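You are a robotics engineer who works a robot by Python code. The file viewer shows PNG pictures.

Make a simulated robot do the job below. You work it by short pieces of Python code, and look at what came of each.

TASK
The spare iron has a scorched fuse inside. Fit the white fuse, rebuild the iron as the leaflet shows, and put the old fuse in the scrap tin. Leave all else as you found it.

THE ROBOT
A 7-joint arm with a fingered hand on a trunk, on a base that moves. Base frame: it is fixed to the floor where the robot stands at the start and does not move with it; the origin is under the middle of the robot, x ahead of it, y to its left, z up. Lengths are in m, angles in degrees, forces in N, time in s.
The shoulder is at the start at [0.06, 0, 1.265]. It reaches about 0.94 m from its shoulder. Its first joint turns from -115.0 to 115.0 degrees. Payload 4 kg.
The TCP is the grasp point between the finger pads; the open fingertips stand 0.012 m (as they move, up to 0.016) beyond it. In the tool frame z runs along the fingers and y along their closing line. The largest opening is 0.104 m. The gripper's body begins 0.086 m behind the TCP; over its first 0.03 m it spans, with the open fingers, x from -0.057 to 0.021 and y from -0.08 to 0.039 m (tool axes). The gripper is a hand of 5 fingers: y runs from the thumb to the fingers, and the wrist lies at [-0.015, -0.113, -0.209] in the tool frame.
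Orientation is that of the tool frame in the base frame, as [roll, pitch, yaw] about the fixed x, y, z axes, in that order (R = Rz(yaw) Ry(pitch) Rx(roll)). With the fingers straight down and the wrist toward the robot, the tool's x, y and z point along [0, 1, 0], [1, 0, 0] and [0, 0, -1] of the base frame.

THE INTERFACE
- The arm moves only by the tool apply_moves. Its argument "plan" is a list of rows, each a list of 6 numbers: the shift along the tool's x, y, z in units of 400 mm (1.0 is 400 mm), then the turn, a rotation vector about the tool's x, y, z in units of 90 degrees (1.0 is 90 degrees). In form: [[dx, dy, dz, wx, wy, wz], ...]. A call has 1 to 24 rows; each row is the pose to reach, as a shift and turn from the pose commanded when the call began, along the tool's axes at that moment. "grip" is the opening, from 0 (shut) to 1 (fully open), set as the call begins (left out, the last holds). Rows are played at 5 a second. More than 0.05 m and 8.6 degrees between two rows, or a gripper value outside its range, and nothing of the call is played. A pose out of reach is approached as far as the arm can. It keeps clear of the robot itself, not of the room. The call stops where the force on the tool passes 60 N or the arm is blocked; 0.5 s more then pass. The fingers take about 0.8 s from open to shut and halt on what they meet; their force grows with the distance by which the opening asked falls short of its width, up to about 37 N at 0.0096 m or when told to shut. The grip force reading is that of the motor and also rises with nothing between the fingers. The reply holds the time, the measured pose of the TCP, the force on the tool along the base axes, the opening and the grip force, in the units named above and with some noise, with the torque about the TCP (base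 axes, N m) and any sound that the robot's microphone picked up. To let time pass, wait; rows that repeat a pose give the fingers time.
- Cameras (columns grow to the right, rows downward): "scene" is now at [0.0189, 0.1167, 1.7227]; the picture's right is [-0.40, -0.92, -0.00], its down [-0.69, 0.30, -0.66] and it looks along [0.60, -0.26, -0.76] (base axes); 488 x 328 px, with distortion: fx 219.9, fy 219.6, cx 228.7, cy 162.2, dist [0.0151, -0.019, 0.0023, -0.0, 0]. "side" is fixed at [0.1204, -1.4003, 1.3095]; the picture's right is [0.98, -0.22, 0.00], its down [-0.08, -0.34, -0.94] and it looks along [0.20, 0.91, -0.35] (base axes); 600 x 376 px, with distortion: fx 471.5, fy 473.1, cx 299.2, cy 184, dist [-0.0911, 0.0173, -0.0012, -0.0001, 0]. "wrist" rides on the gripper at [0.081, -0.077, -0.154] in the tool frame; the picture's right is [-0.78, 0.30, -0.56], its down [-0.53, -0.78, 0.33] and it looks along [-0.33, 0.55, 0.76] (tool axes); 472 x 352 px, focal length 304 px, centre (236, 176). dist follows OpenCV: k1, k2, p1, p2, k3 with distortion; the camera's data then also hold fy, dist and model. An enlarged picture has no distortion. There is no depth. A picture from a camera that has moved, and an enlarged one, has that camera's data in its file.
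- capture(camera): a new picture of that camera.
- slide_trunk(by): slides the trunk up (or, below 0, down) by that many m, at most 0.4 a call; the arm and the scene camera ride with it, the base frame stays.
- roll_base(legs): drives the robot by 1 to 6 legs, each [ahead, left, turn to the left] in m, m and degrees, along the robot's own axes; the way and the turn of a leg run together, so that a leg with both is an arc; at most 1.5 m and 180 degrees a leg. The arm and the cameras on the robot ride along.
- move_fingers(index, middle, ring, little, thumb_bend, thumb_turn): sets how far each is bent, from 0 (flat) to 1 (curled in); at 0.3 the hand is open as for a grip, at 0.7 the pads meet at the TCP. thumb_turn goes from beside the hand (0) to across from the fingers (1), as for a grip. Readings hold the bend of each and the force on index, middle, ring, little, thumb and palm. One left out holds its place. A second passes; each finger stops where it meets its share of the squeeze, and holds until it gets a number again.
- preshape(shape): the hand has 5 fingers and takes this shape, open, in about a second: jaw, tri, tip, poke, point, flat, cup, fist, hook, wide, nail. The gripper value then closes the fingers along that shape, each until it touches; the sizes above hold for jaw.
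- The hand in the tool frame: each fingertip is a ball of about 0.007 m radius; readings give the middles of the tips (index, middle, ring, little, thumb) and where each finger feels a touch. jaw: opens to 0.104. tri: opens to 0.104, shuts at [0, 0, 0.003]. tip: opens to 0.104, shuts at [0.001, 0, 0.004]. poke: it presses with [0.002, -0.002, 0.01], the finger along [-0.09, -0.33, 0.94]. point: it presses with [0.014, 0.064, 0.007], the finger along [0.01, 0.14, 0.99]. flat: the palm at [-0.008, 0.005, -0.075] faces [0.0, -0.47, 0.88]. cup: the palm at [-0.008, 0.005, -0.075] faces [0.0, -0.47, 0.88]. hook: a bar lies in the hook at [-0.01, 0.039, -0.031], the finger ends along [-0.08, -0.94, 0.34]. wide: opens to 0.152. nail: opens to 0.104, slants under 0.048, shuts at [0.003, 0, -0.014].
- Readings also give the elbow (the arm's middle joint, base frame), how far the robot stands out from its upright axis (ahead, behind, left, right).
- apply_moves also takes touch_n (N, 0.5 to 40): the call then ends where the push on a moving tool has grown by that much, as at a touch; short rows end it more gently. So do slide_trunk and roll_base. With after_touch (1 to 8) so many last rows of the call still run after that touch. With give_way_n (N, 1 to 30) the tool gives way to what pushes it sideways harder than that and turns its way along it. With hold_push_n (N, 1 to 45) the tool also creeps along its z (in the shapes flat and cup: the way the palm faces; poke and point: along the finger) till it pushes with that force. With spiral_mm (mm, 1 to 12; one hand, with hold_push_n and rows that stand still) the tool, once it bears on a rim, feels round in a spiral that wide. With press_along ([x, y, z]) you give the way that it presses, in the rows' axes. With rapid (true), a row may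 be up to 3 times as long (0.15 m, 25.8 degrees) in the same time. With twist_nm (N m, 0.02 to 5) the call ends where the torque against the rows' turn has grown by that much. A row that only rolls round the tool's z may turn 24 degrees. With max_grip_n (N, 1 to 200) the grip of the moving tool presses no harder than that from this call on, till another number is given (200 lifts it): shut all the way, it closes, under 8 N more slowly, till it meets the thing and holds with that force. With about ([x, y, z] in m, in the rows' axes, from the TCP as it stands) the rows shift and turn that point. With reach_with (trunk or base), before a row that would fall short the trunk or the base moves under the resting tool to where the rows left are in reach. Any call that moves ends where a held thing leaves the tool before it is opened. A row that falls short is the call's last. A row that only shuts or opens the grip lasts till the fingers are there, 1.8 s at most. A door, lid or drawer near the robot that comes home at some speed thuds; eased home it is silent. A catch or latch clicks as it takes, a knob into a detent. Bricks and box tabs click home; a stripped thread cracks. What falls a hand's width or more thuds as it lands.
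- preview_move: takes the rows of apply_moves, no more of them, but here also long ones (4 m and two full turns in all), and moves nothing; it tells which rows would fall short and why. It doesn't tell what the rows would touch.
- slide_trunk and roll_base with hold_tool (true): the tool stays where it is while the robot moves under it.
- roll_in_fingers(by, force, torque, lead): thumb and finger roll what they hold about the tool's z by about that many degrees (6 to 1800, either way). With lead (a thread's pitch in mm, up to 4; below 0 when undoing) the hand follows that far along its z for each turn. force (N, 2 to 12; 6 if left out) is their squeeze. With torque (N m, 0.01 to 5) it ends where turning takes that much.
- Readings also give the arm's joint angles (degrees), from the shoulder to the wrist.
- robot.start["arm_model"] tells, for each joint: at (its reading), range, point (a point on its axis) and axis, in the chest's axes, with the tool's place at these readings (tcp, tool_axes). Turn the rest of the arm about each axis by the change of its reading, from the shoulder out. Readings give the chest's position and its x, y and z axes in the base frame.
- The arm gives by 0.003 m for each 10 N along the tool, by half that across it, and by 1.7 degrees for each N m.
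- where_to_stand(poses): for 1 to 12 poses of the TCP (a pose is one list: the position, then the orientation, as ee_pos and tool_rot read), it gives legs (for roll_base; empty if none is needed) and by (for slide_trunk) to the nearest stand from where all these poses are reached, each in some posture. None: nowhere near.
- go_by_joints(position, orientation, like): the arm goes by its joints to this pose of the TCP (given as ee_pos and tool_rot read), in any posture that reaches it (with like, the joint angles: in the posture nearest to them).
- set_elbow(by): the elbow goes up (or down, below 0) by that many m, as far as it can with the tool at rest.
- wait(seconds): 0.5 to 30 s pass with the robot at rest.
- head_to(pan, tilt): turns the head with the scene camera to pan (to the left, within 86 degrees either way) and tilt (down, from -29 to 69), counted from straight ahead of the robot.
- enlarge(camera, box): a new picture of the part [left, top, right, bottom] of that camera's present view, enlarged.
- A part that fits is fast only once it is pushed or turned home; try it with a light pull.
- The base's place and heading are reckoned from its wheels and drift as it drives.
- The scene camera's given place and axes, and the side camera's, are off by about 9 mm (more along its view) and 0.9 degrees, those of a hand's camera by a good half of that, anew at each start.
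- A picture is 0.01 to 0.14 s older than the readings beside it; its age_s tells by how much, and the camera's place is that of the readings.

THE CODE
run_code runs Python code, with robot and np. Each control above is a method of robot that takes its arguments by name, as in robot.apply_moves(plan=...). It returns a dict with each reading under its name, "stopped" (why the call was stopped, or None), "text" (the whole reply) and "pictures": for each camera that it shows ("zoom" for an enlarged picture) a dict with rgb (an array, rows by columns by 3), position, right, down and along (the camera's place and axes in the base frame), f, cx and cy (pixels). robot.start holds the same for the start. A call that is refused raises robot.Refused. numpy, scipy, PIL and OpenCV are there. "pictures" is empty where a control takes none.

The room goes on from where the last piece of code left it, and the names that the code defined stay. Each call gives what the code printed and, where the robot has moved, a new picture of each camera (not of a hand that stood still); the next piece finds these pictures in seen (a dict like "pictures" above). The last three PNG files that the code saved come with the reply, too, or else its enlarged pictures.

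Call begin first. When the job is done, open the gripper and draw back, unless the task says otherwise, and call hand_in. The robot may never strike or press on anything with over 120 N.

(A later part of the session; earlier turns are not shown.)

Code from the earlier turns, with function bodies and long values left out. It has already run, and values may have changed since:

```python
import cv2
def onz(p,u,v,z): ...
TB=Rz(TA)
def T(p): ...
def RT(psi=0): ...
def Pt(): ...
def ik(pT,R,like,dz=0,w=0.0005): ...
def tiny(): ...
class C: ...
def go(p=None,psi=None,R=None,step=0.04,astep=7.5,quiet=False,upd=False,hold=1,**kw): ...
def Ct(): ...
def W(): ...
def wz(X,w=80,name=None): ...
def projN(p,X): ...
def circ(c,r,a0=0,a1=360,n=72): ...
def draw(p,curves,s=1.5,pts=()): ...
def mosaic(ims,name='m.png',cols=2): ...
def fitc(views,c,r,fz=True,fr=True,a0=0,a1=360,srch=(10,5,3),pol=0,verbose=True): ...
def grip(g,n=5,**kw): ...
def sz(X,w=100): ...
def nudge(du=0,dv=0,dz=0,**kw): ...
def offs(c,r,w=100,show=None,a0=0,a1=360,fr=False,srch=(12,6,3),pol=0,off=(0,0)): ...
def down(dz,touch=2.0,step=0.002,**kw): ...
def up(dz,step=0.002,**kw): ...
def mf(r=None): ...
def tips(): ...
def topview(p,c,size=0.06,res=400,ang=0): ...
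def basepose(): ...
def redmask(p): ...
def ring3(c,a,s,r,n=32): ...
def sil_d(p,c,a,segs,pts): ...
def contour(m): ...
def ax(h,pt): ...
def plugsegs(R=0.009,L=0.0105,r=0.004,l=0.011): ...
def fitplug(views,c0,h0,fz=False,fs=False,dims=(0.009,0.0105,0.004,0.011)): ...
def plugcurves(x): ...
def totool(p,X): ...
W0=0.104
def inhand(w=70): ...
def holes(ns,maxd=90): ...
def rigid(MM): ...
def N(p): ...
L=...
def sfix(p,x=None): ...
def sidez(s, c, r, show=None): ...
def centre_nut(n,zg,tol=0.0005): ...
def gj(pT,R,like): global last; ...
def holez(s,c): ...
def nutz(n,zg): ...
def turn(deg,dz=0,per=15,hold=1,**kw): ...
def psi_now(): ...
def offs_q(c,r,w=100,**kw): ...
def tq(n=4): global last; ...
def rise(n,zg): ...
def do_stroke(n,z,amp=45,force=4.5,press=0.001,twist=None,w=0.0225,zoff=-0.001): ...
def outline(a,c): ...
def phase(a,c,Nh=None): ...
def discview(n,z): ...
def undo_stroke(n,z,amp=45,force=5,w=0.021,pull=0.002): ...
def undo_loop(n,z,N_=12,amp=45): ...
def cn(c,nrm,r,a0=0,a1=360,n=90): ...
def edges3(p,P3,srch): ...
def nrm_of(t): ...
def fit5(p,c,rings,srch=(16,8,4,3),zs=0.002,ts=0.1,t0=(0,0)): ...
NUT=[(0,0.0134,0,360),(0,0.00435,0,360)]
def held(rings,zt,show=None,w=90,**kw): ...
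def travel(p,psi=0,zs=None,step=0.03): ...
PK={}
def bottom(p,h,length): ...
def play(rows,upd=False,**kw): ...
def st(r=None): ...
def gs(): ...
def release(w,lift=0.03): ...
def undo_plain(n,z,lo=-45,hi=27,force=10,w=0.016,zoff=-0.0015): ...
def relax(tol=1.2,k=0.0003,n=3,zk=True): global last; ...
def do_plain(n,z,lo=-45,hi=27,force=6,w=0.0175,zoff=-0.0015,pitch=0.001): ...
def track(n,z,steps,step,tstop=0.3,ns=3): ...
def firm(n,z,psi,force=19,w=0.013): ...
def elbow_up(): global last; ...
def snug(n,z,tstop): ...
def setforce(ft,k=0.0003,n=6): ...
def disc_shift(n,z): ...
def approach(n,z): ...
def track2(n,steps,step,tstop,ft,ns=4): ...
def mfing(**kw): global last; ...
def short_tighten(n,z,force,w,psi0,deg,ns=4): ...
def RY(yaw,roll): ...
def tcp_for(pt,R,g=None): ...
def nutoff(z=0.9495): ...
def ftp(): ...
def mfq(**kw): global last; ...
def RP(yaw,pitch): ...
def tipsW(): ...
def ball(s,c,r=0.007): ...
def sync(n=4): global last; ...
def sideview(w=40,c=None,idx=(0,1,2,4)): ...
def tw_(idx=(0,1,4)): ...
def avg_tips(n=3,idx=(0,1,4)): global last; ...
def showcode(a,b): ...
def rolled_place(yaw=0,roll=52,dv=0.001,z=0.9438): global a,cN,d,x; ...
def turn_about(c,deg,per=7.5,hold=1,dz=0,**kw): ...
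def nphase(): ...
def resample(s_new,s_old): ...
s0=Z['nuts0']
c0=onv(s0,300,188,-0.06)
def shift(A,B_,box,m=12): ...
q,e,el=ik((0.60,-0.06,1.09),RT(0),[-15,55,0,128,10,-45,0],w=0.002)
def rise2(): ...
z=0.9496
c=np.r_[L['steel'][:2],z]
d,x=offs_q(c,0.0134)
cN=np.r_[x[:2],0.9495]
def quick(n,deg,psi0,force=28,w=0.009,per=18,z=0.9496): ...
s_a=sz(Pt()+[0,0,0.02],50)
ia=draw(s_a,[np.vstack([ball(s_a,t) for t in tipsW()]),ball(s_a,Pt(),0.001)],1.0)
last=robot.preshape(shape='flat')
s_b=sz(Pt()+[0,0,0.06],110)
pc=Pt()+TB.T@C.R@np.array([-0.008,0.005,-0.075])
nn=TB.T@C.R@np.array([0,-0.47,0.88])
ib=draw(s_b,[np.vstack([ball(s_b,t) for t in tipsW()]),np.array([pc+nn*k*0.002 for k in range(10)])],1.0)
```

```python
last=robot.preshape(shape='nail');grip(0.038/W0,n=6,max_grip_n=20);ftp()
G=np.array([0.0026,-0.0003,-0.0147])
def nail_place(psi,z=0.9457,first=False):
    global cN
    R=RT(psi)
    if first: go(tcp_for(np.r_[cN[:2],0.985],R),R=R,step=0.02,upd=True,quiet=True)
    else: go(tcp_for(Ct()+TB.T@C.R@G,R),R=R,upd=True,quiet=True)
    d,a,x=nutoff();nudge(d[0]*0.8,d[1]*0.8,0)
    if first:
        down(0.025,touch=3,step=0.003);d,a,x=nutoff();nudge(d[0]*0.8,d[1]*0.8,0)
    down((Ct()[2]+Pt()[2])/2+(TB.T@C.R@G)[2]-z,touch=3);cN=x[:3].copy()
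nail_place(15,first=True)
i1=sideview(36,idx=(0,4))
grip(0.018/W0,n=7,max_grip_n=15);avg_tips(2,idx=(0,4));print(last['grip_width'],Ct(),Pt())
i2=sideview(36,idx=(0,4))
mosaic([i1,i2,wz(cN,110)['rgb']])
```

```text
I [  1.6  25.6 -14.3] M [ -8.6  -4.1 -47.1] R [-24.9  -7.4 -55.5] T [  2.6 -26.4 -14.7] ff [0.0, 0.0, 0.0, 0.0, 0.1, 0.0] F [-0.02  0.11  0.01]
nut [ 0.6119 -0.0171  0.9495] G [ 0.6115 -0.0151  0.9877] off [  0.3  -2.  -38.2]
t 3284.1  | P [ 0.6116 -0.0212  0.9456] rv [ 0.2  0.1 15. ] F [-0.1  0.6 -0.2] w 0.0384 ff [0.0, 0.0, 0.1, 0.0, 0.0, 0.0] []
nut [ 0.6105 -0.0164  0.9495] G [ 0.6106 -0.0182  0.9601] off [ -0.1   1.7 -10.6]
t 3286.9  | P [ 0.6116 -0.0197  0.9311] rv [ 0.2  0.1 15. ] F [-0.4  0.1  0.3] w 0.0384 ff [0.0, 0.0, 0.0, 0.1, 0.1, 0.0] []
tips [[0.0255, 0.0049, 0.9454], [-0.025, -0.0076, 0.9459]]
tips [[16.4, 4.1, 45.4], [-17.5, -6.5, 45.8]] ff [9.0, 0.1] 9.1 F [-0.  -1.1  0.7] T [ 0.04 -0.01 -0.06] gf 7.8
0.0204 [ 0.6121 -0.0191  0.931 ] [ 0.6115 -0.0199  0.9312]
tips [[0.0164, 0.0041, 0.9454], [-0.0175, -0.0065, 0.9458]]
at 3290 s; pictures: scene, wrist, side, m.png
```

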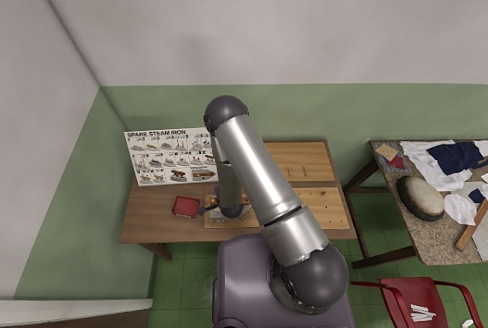

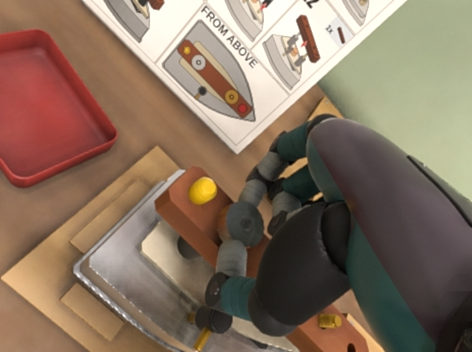

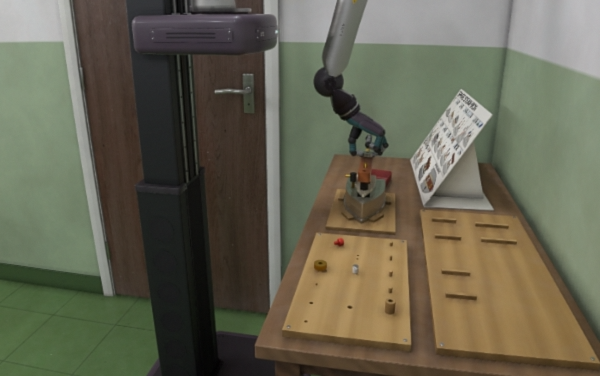

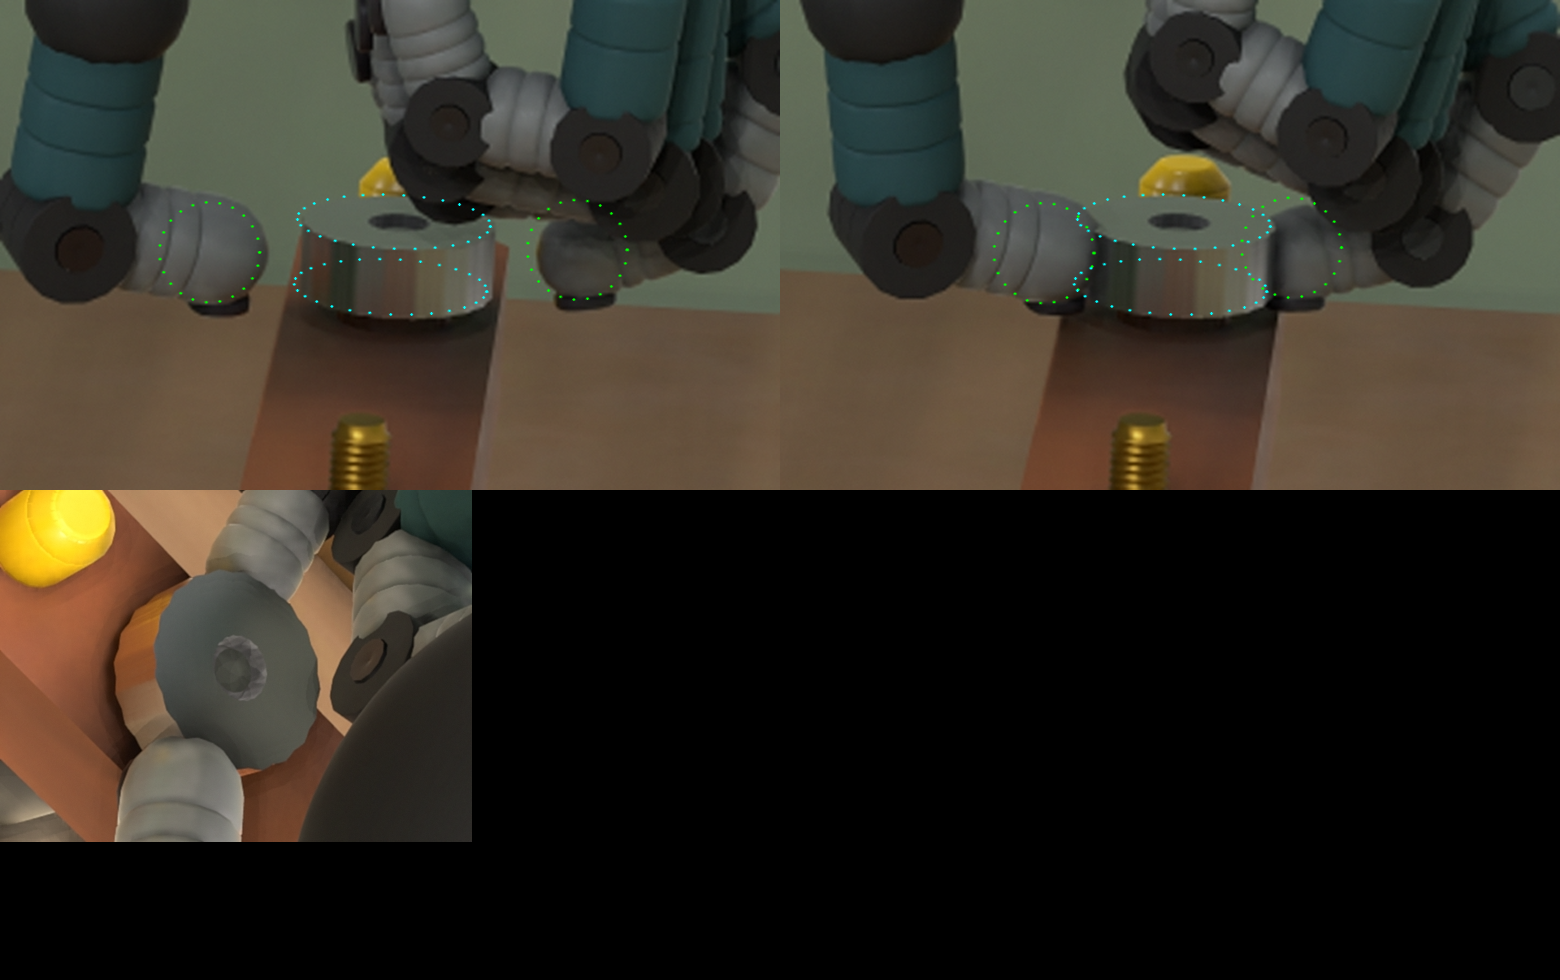

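```python
nudge(0,0.0005,0,hold=2)
grip(0.012/W0,n=6,max_grip_n=24);o=avg_tips(2,idx=(0,4));print(last['grip_width'])
ok=abs(o[0][2]-45.5)<2.5 and abs(o[1][2]-45.5)<2.5 and np.linalg.norm(mf()[:2])<5
if ok:
    grip(0.006/W0,n=6,max_grip_n=33);o=avg_tips(2,idx=(0,4));print(last['grip_width'])
    ok=abs(o[0][2]-45.5)<2.5 and abs(o[1][2]-45.5)<2.5 and np.linalg.norm(mf()[:2])<5
ims=[sideview(36,idx=(0,4))]
if ok:
    am_,p0,a0=nphase();tot=0
    for k in range(4):
        r=turn_about(np.r_[cN[:2],0.945],-7,per=7,hold=2)
        am_,p1,a1=nphase();tot+=(p0-p1+4)%18-4;p0=p1;print('turned',round(tot,1),end=' ');o=avg_tips(2,idx=(0,4))
        if r['stopped'] or r.get('heard') or np.linalg.norm(mf()[:2])>7 or T(last['wrist_torque'])[2]>0.38: break
    ims+=[sideview(36,idx=(0,4)),a0['rgb'],a1['rgb']]
print(rise2());mosaic(ims)
```

```text
tips [[15.9, 4.2, 44.8], [-17.4, -5.8, 46.4]] ff [23.3, 0.0] 22.7 F [ 0.6 -2.6  0. ] T [ 0.04 -0.05 -0.15] gf 24.4
0.0184
tips [[16.0, 4.1, 44.8], [-17.4, -5.9, 46.5]] ff [30.7, 0.0] 30.1 F [ 0.9 -2.7 -0. ] T [ 0.03 -0.03 -0.16] gf 33.2
0.0176
tips [[0.016, 0.0041, 0.9448], [-0.0174, -0.0058, 0.9465]]
turned 0.2 tips [[17.2, 3.1, 45.0], [-15.6, -4.0, 46.3]] ff [30.1, 0.0] 30.3 F [-0.2 -0.7  0.2] T [ 0.   -0.04 -0.06] gf 33.2
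turned 1.2 tips [[17.4, 0.7, 44.8], [-15.3, -2.4, 46.9]] ff [22.4, 0.1] 22.7 F [-0.4 -1.8  0.2] T [ 0.04 -0.04  0.12] gf 28.0
turned 1.4 tips [[17.2, -0.8, 44.5], [-15.8, -0.7, 45.9]] ff [32.0, 0.0] 32.5 F [-0.4 -1.   0.4] T [ 0.02 -0.03  0.2 ] gf 32.7
turned 8.3 tips [[17.1, -2.8, 44.6], [-15.3, 2.0, 47.0]] ff [32.9, 0.1] 32.1 F [ 0.9 -0.4  0.2] T [ 0.02 -0.03  0.27] gf 32.7
tips [[0.0171, -0.0028, 0.9446], [-0.0153, 0.002, 0.947]]
(np.float64(0.131), (np.float64(4.07), np.float64(-0.65)), (np.float64(5.42), np.float64(-0.11)))
at 3304 s; pictures: scene, wrist, side, m.png
```

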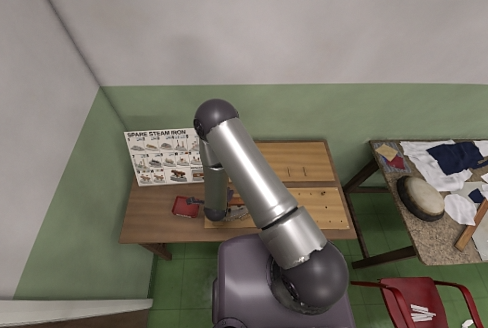

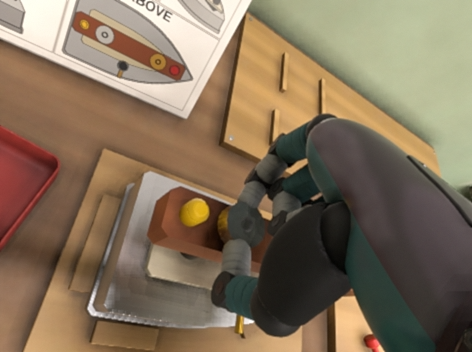

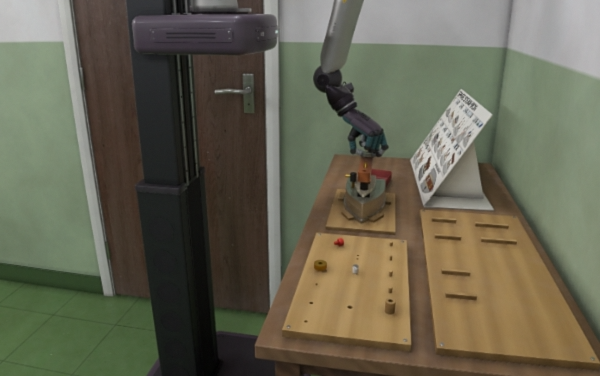

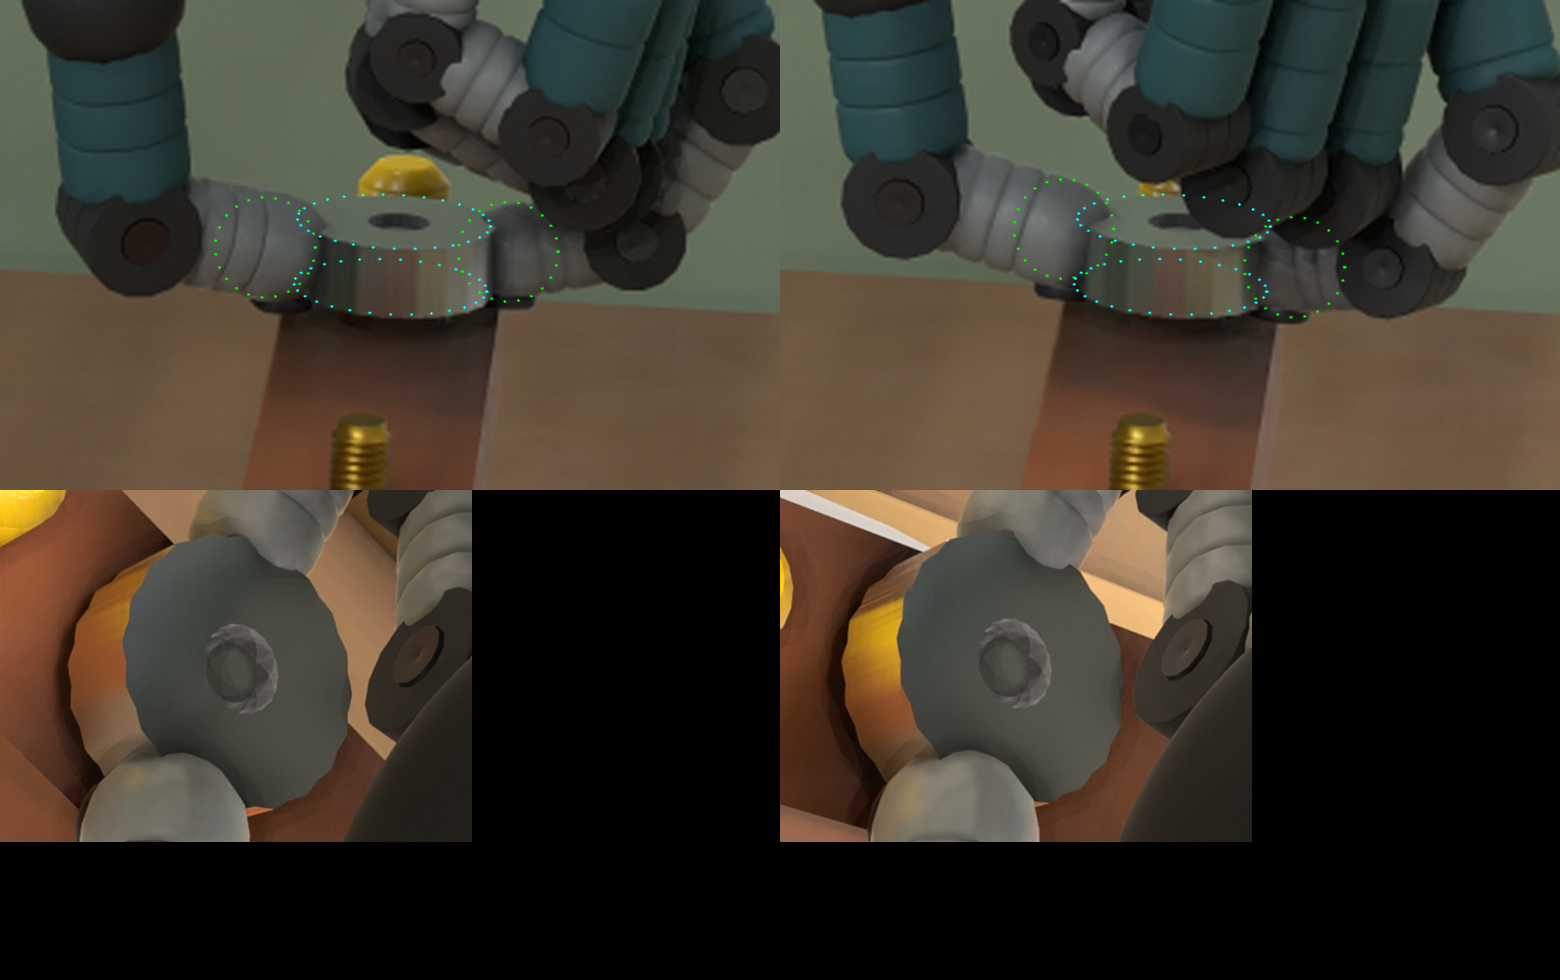

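```python
def ntrack(steps,step,tstop,tot=0,ns=3):
    am_,p0,a0=nphase();out=[]
    for k in range(steps):
        r=turn_about(np.r_[cN[:2],0.945],step,per=8,hold=2);h=r.get('heard');t_=tq(ns)[2]
        am_,p1,a1=nphase();tot+=((p1-p0)*np.sign(step)+4)%18-4;p0=p1
        out.append('%.0f:%.3f(F%.1f,%.0fN)'%(tot,t_,np.linalg.norm(mf()[:2]),last['finger forces'][4]))
        if r['stopped'] or h or np.linalg.norm(mf()[:2])>7 or abs(t_)>tstop: break
    print(' '.join(out),'psi',round(psi_now()));return tot,t_
tot,t_=ntrack(5,-7,0.36,tot)
o=avg_tips(1,idx=(0,4))
grip(0.038/W0,n=6);print(rise2());tiny()
```

```text
15:0.313(F2.2,32N) 23:0.323(F1.2,34N) 30:0.340(F0.3,34N) 35:0.370(F2.3,34N) psi -41
tips [[12.4, -9.6, 43.3], [-13.2, 11.4, 44.9]] ff [35.3, 0.0] 33.9 F [ 0.2 -2.3 -0.1] T [ 0.03 -0.06  0.37] gf 32.7
(np.float64(-1.318), (np.float64(12.29), np.float64(5.33)), (np.float64(5.2), np.float64(-0.11)))
at 3313 s; pictures: scene, wrist, side, t.png
```

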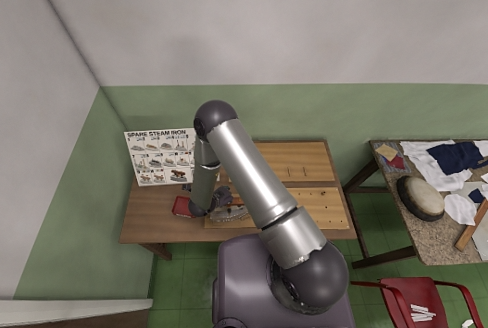

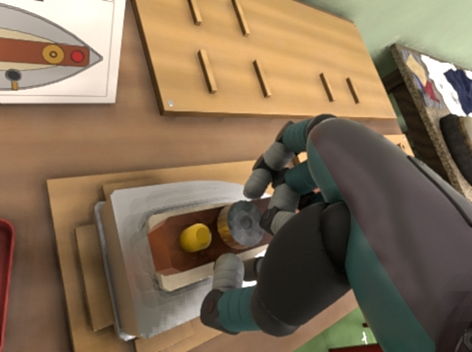

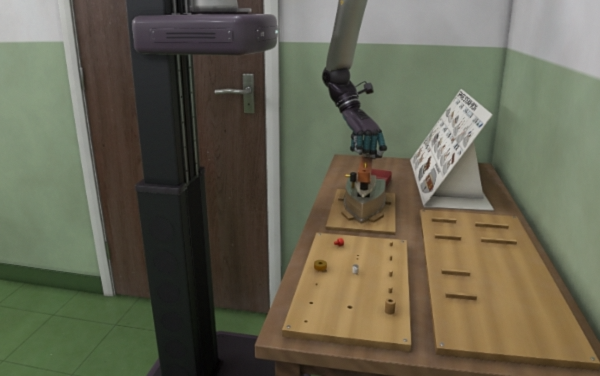

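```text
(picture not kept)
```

```python
go(tcp_for(Ct()+TB.T@C.R@G,RT(10)),R=RT(10),upd=True,quiet=True)
print(rise2())
nail_place(-35)
grip(0.016/W0,n=6,max_grip_n=15);relax(zk=False);grip(0.006/W0,n=6,max_grip_n=33);avg_tips(2,idx=(0,4))
tot,t_=ntrack(8,7.5,0.45)
grip(0.038/W0,n=6);print(rise2());tiny()
```

```text
(np.float64(-0.012), (np.float64(2.62), np.float64(0.07)), (np.float64(5.2), np.float64(0.02)))
nut [ 0.6105 -0.0171  0.9495] G [ 0.6107 -0.0163  0.9459] off [-0.2 -0.8  3.6]
t 3319.1  | P [ 0.6098 -0.0186  0.9308] rv [  0.1  -0.  -34.8] F [0.  0.  0.3] w 0.0385 ff [0.0, 0.0, 0.0, 0.0, 0.0, 0.1] []
tips [[14.1, -7.4, 44.4], [-13.1, 9.9, 45.2]] ff [31.1, 0.0] 30.4 F [-0.5 -0.7  0.3] T [-0.01 -0.01 -0.  ] gf 32.9
1:-0.093(F1.0,30N) 2:-0.267(F3.5,31N) 11:-0.290(F2.6,32N) 24:-0.260(F1.2,32N) 31:-0.237(F0.8,32N) 40:-0.210(F1.7,32N) 49:-0.193(F1.2,31N) 55:-0.190(F1.2,30N) psi 25
(np.float64(0.177), (np.float64(3.93), np.float64(-0.51)), (np.float64(5.16), np.float64(0.22)))
at 3340 s; pictures: scene, wrist, side, t.png
```

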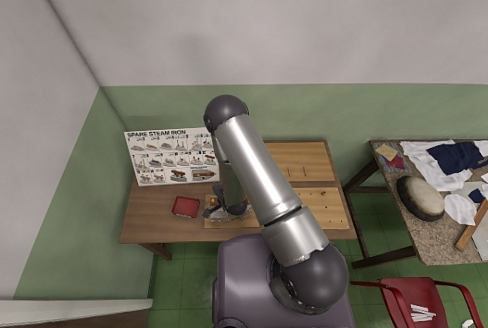

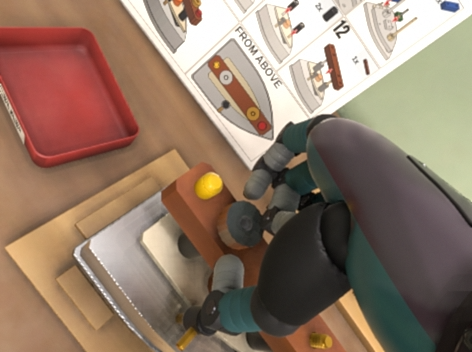

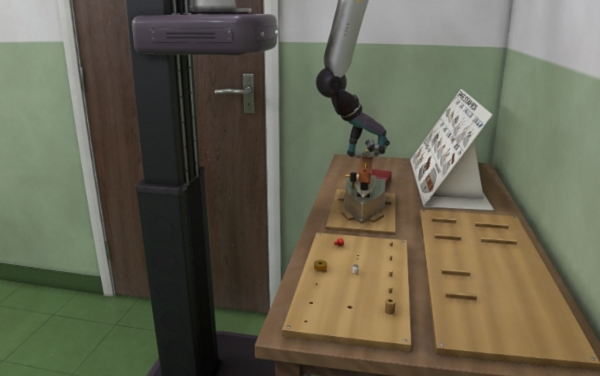

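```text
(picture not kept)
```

```python
def nail_stroke(z,lo,hi,force=20,w=0.013,pitch=0.00125):
    """turn from psi=lo to psi=hi; z = nut top"""
    global cN
    R=RT(lo);go(tcp_for(Ct()+TB.T@C.R@G,R),R=R,upd=True,quiet=True)
    c=np.r_[cN[:2],z];a=wz(c,110);x=fitc([a],c,0.0134,fz=False,fr=False,srch=(14,6,3),verbose=False);d=x[:3]-(a['tcp']+a['R']@G);cN=x[:3].copy()
    nudge(d[0]*0.7,d[1]*0.7,(z-0.0038)-((Ct()[2]+Pt()[2])/2+(TB.T@C.R@G)[2]))
    grip(w/W0,n=6,max_grip_n=force)
    r=turn_about(np.r_[(Ct()+TB.T@C.R@G)[:2],z],hi-lo,per=8,hold=2,dz=(hi-lo)/360*pitch);t_=tq(2)[2];f=mf();h=r.get('heard')
    grip(0.038/W0,n=5);z+=(hi-lo)/360*pitch
    print('Tz',t_,'F',f,'rise',rise2()[0],h or '');return z
z=0.9497
z=nail_stroke(z,-40,25,28,0.009)
for k in range(3): z=nail_stroke(z,-40,25,20 if k==0 else 10,0.013 if k==0 else 0.017)
go(tcp_for(Ct()+TB.T@C.R@G,RT(0)),R=RT(0),upd=True,quiet=True);up(0.035,step=0.007)
v_,r_=disc_shift('steel',z);mosaic([r_,v_])
```

```text
Tz -0.07 F [ 3.52 -0.1  -0.05] rise 0.267 
Tz -0.06 F [-2.19  1.01 -0.27] rise 0.393 
Tz -0.03 F [-0.59 -3.05  2.1 ] rise 0.586 
Tz -0.035 F [-0.66  0.47  1.54] rise 0.807 
disc shift px -9 4 0.78
at 3383 s; pictures: scene, wrist, side, m.png
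```

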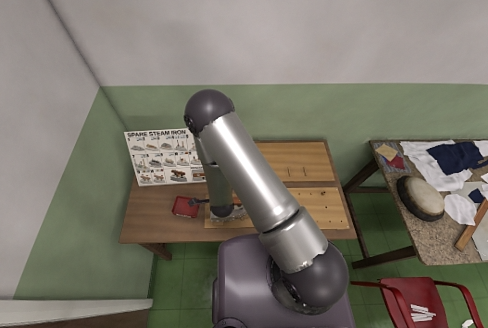

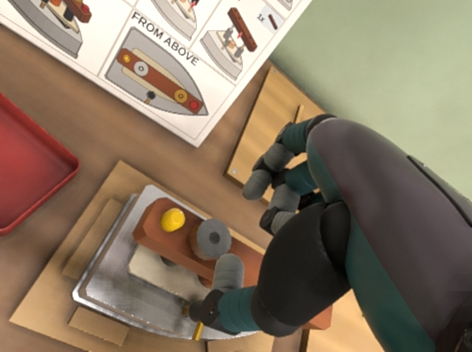

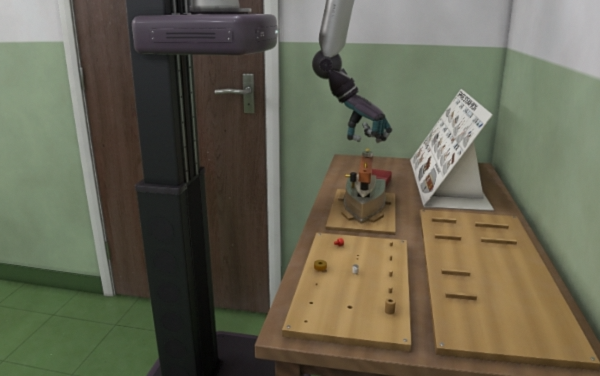

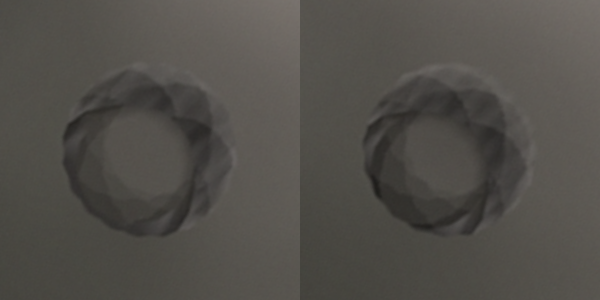

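```python
up(0.03,step=0.01)
last=robot.preshape(shape='tri');grip(0.035/W0,n=5,max_grip_n=10)
L['steel'][:2]=cN[:2];z=0.9504
approach('steel',z)
for k in range(12):
    z=undo_plain('steel',z,force=6,w=0.0175)
    if k in (5,): go(None,0,quiet=True);up(0.02,step=0.007);approach('steel',z)
go(None,0,quiet=True);up(0.02,step=0.007)
v_,r_=disc_shift('steel',z);mosaic([r_,v_]);print(z,last['joint angles'])
```

```text
elbow [-34.7, 64.6, 4.2, 123.0, 34.8, -45.4, 2.0] [ 0.55 -0.02  1.56] 
F [-2.2   1.77  1.11] Tz -0.007 rise 0.84 du 0.92
F [-2.45  0.97 -0.03] Tz -0.03 rise 1.07 du 0.95
F [-1.74 -0.5   0.21] Tz -0.023 rise 1.31 du 0.94
F [-2.07  0.12  0.09] Tz -0.023 rise 1.56 du 0.98
F [-1.85  1.18  0.82] Tz -0.013 rise 1.78 du 0.99
F [ 1.27  1.55 -0.03] Tz -0.033 rise 2.02 du 0.91
elbow [-43.3, 70.1, -3.8, 119.9, 30.8, -42.9, 13.9] [0.53 0.02 1.52] 
F [0.12 2.48 0.31] Tz -0.01 rise 2.25 du 0.94
F [-0.89 -0.38 -0.17] Tz -0.033 rise 2.5 du 0.96
F [-1.69  1.9   0.03] Tz -0.033 rise 2.72 du 0.97
F [-1.2   0.32  1.1 ] Tz -0.007 rise 2.96 du 0.99
F [-2.05  1.26  0.34] Tz -0.033 rise 3.2 du 1.02
F [-0.73 -0.25  0.14] Tz -0.007 rise 3.42 du 0.97
disc shift px -27 36 0.58
0.9529746884290102 [-57.3, 71.9, -16.2, 120.2, 24.1, -36.4, 32.7]
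at 3524 s; pictures: scene, wrist, side, m.png
```

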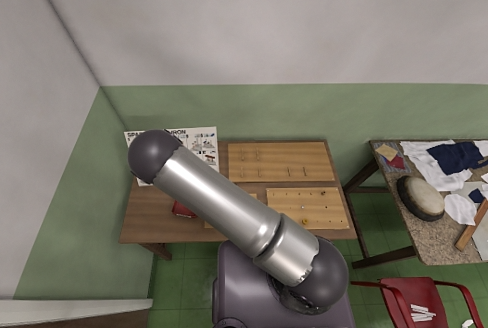

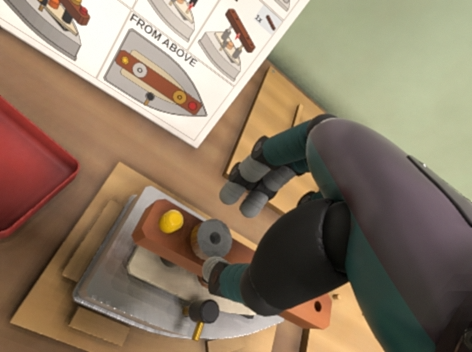

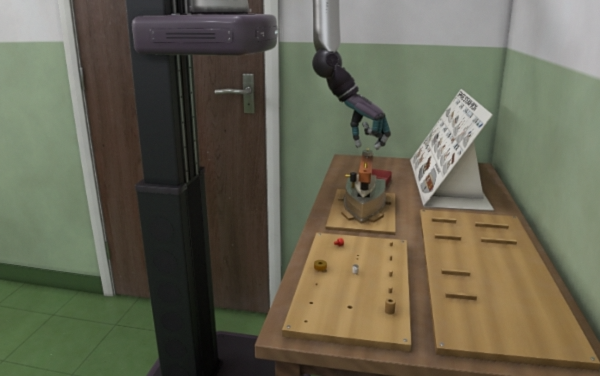

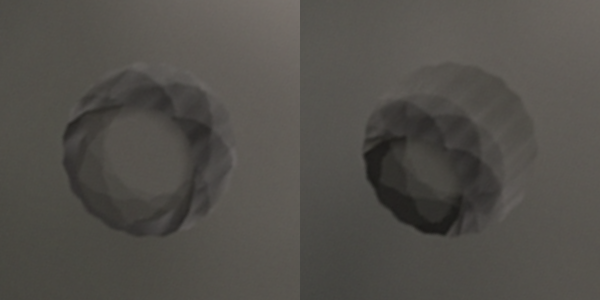

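```python
def reset_posture(p=(0.60,-0.08,1.09),like=(-15,55,0,128,10,-45,0)):
    c=Ct();go((c[0],c[1],max(c[2],1.04)),quiet=True,step=0.02)
    go(p,0,quiet=True,upd=True)
    q,e,el=ik(p,RT(0),like,w=0.002);gj(p,RT(0),q)
reset_posture()
go(np.r_[L['steel'][:2],z+0.03],0,upd=True,quiet=True,step=0.02)
c=np.r_[L['steel'][:2],z];d,x=offs_q(c,0.0134);nudge(d[0],d[1],z-0.002-Ct()[2],step=0.005)
def undo_pull(n,z,lo=-45,hi=27,force=5,w=0.0175,pull=0.002):
    go(None,lo,quiet=True,upd=True)
    d,x=offs_q(np.r_[L[n][:2],z],0.0134);nudge(d[0]*0.7,d[1]*0.7,(z-0.002)-Ct()[2])
    grip(w/W0,n=6,max_grip_n=force)
    r=turn(hi-lo,dz=(hi-lo)/360*0.00125,hold=3,upd=True);f0=mf()
    if r['stopped']: st();return None
    r=up(pull,step=0.001);f1=mf();zn,ri,du=rise(n,z+0.0008)
    print('F',f0,'pull',f1[2],'rise',ri,du);return zn
why='more'
for k in range(11):
    zn=undo_pull('steel',z)
    if zn is None: why='stopped';break
    if zn-z>0.00025+0.0005: why='free?';z=zn;break
    z=zn;nudge(0,0,-0.002);grip(0.034/W0,n=4)
print(why,z);mosaic([sz(np.r_[L['steel'][:2],z],50)['rgb'],wz(np.r_[L['steel'][:2],z],110)['rgb']])
```

```text
t 3528.3  | P [ 0.599  -0.0797  1.0905] rv [-0.   0.2 -0. ] F [-0.1 -0.1 -1.1] w 0.0341 ff [0.0, 0.0, 0.1, 0.0, 0.0, 0.0] []
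[-26.0, 46.2, 2.6, 138.2, 27.3, -41.6, 0.6] [ 0.5119 -0.0914  1.6463]
F [-3.42  1.05  0.18] pull -2.3 rise 3.66 1.04
F [-1.42 -1.07 -0.12] pull -2.08 rise 3.92 1.01
F [-1.23  1.66  1.98] pull -1.76 rise 4.13 0.96
F [ 0.25  0.35 -0.12] pull -0.23 rise 4.39 0.96
F [-1.33  2.15  1.34] pull -1.65 rise 4.6 1.02
F [-1.76  1.43 -0.15] pull -0.5 rise 7.17 1.78
free? 0.9567175736012019
at 3597 s; pictures: scene, wrist, side, m.png
```

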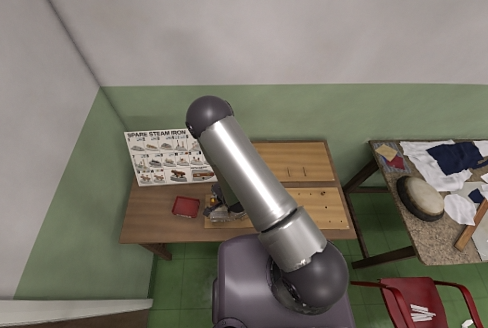

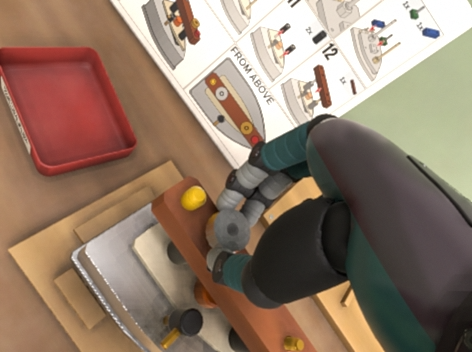

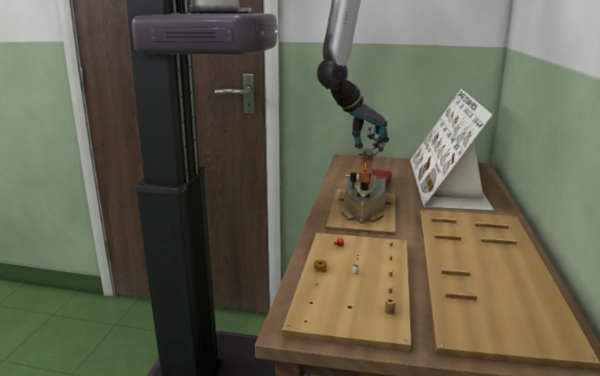

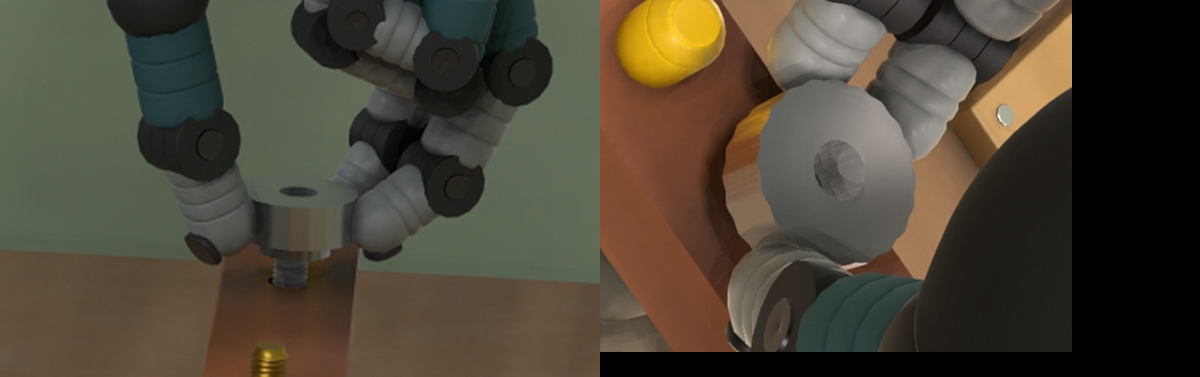

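```python
up(0.008,step=0.001);gs();up(0.014,step=0.003)
go(None,0,upd=True,quiet=True,astep=5);sh=[]
hn=held(NUT,-0.002,sh);gs();sh.append(sz(L['steel']+[0,0,0.008],50)['rgb'])
if last['finger forces'][4]>1.5:
    travel((L['pin2'][0],L['pin2'][1]-0.0005,0.858),0,zs=1.0);st();gs()
    hn=held(NUT,-0.002)
    a=wz(L['pin2'],60);s=sz(L['pin2'],25)
    sh+=[draw(a,[circ(L['pin2']+[0,0,0.0053],0.002)],1.0),s['rgb']]
mosaic(sh)
```

```text
w 0.0212 ff [2.1, 1.9, 0.0, 0.0, 3.8, 0.0] F [ 0.3   0.36 -0.6 ] [[8.2, 18.2, 4.3], [-9.3, 16.1, 3.2], [-0.7, -18.0, 2.7]]
held: top in tool [-0.1  1.4 -0.9] tilt(u,v) deg [0.4 0.1] res 0.05
w 0.0212 ff [2.1, 2.0, 0.1, 0.0, 3.7, 0.1] F None [[8.2, 18.2, 4.3], [-9.3, 16.1, 3.2], [-0.7, -18.0, 2.7]]
t 3611.4  | P [ 0.5436 -0.4709  0.8585] rv [ 0.1 -0.1 -0.1] F [ 0.1 -1.2  0. ] w 0.0213 ff [1.9, 1.8, 0.1, 0.0, 3.4, 0.0] []
w 0.0213 ff [1.9, 1.8, 0.1, 0.0, 3.4, 0.0] F None [[7.7, 16.8, 2.9], [-9.3, 16.1, 3.2], [-0.7, -18.0, 2.7]]
held: top in tool [-0.1  1.6 -1. ] tilt(u,v) deg [0.2 0. ] res 0.05
at 3611 s; pictures: scene, wrist, side, m.png
```

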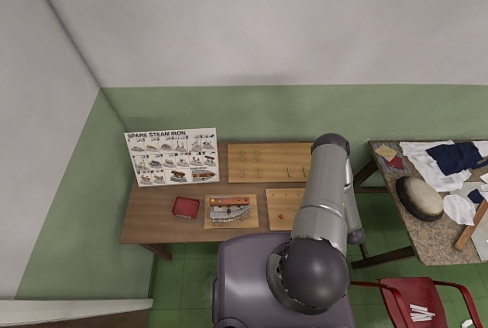

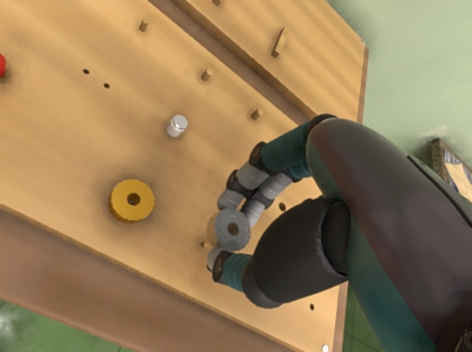

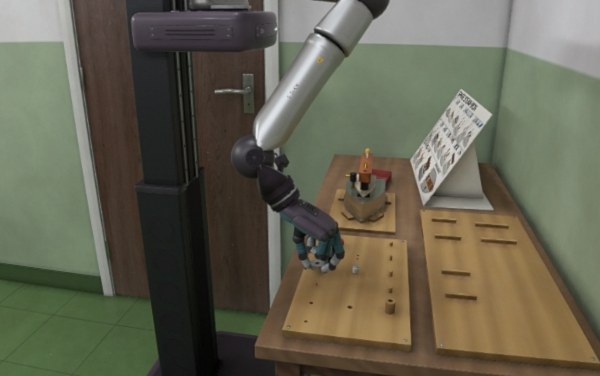

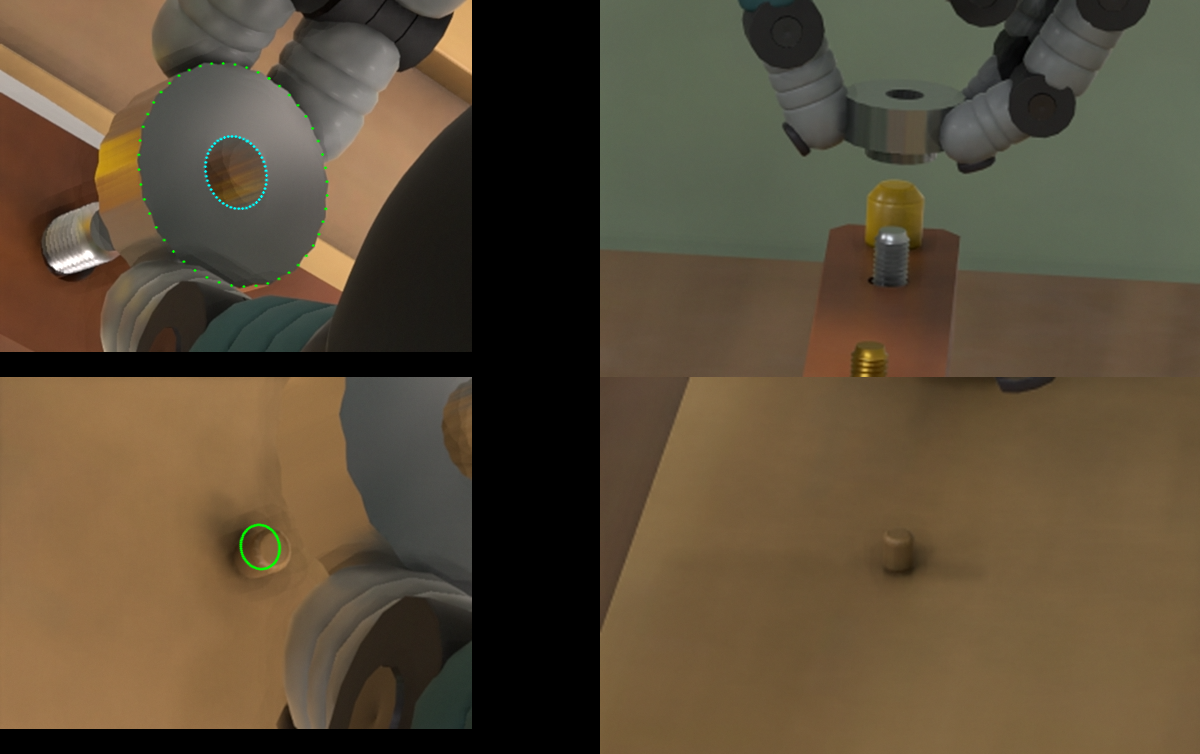

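```python
pt=onz(a,270,172,0.8190);b_=bottom(a,hn,0.0135);print(pt,b_,pt-b_)
L['pin2'][:2]=pt[:2]
nudge(*(pt-b_)[:2],-0.022,step=0.005)
down(0.014,touch=2,step=0.001);last=robot.wait(seconds=0.5);print(mf())
c=np.r_[L['pin2'][:2],0.8272]
s=sz(c,50);ims=[s['rgb']];zt=holez(s,np.r_[L['pin2'][:2],Pt()[2]+0.001]);print(zt)
if zt[2]<0.8295:
    release(0.035,0.03)
    d,x=offs(c,0.0134,show=ims);PK['steel']=x[:3];ims.append(sz(c,50)['rgb'])
mosaic(ims)
```

```text
[ 0.5436 -0.4736  0.819 ] [ 0.5451 -0.4707  0.8454] [-0.0014 -0.0029 -0.0264]
t 3616.0 stopped in row 13: the force on th | P [ 0.5429 -0.4756  0.8273] rv [ 0.1 -0.1 -0.1] F [ 0.4 -0.3  0.2] w 0.0202 ff [1.6, 1.3, 0.0, 0.1, 3.2, 0.0] []
[-0.05 -0.15 -0.36]
[ 0.5427 -0.4736  0.8286]
target [ 0.5445 -0.4751  0.8272  0.0134] offset mm [2.1  1.37] tcp z 0.8557
at 3622 s; pictures: scene, wrist, side, m.png
```

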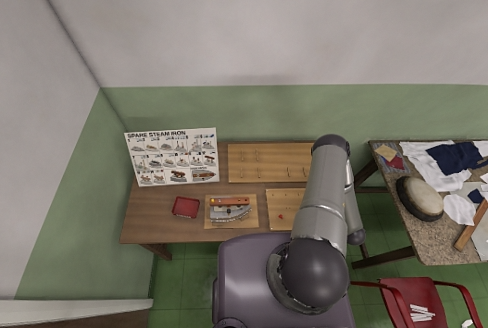

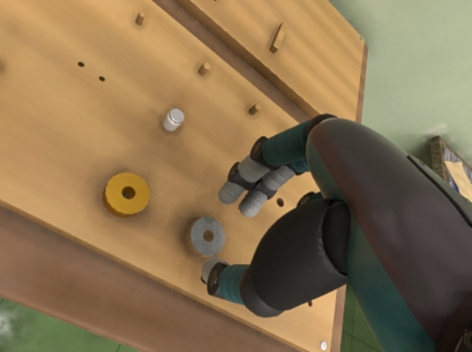

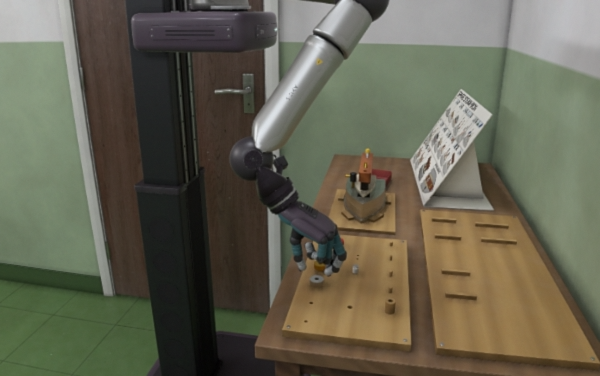

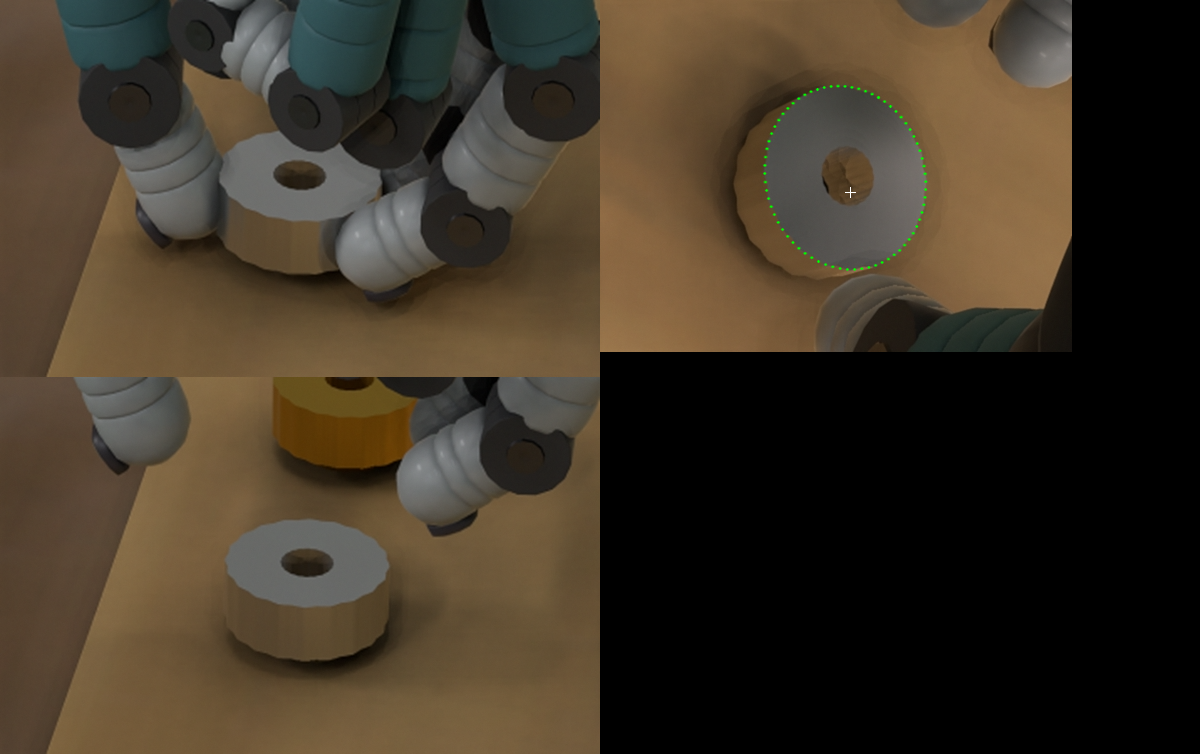

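```python
reset_posture((0.60,-0.25,1.10))
go((0.74,-0.22,1.02),0,upd=True)
a1=W();snap_=a1
go((0.74,-0.45,1.02),0,upd=True)
a2=W()
def topmap(p,c,su,sv,res=2000):
    nu,nv=int(su*res),int(sv*res)
    Vv,Uu=np.meshgrid(c[1]+sv/2-(np.arange(nv)+0.5)/res,c[0]+su/2-(np.arange(nu)+0.5)/res)
    X=np.stack([Uu,Vv,0*Uu+c[2]],-1);uv=projN(p,X).astype(np.float32)
    im=cv2.remap(p['rgb'],uv[...,0],uv[...,1],cv2.INTER_CUBIC).copy()
    for u in np.arange(np.ceil((c[0]-su/2)/0.05)*0.05,c[0]+su/2,0.05):
        y=int((c[0]+su/2-u)*res);cv2.line(im,(0,y),(12,y),(0,255,0),1);cv2.putText(im,'%.2f'%u,(14,y+4),0,0.4,(0,255,0),1)
    for v in np.arange(np.ceil((c[1]-sv/2)/0.05)*0.05,c[1]+sv/2,0.05):
        x_=int((c[1]+sv/2-v)*res);cv2.line(im,(x_,0),(x_,12),(0,255,0),1);cv2.putText(im,'%.2f'%v,(x_-16,24),0,0.4,(0,255,0),1)
    return im
mosaic([topmap(a1,(0.87,-0.3,0.82),0.34,0.66,1500),topmap(a2,(0.87,-0.3,0.82),0.34,0.66,1500)],cols=1)
```

```text
t 3630.2  | P [ 0.5997 -0.2497  1.1016] rv [ 0.   0.4 -0.1] F [-0.9 -0.7  0.7] w 0.0344 ff [0.0, 0.0, 0.0, 0.0, 0.0, 0.0] []
[9.2, 45.1, -7.6, 141.6, -18.8, -44.5, 5.1] [ 0.5301 -0.2444  1.6572]
t 3632.4  | P [ 0.7395 -0.2224  1.0241] rv [-0.  -0.3 -0.2] F [0.6 0.1 0.1] w 0.0344 ff [0.0, 0.1, 0.0, 0.0, 0.0, 0.0] []
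t 3634.9  | P [ 0.7435 -0.4482  1.0189] rv [ 0.  -0.2  0.2] F [ 0.1 -0.1 -0.1] w 0.0344 ff [0.0, 0.1, 0.0, 0.1, 0.0, 0.1] []
at 3635 s; pictures: scene, wrist, side, m.png
```

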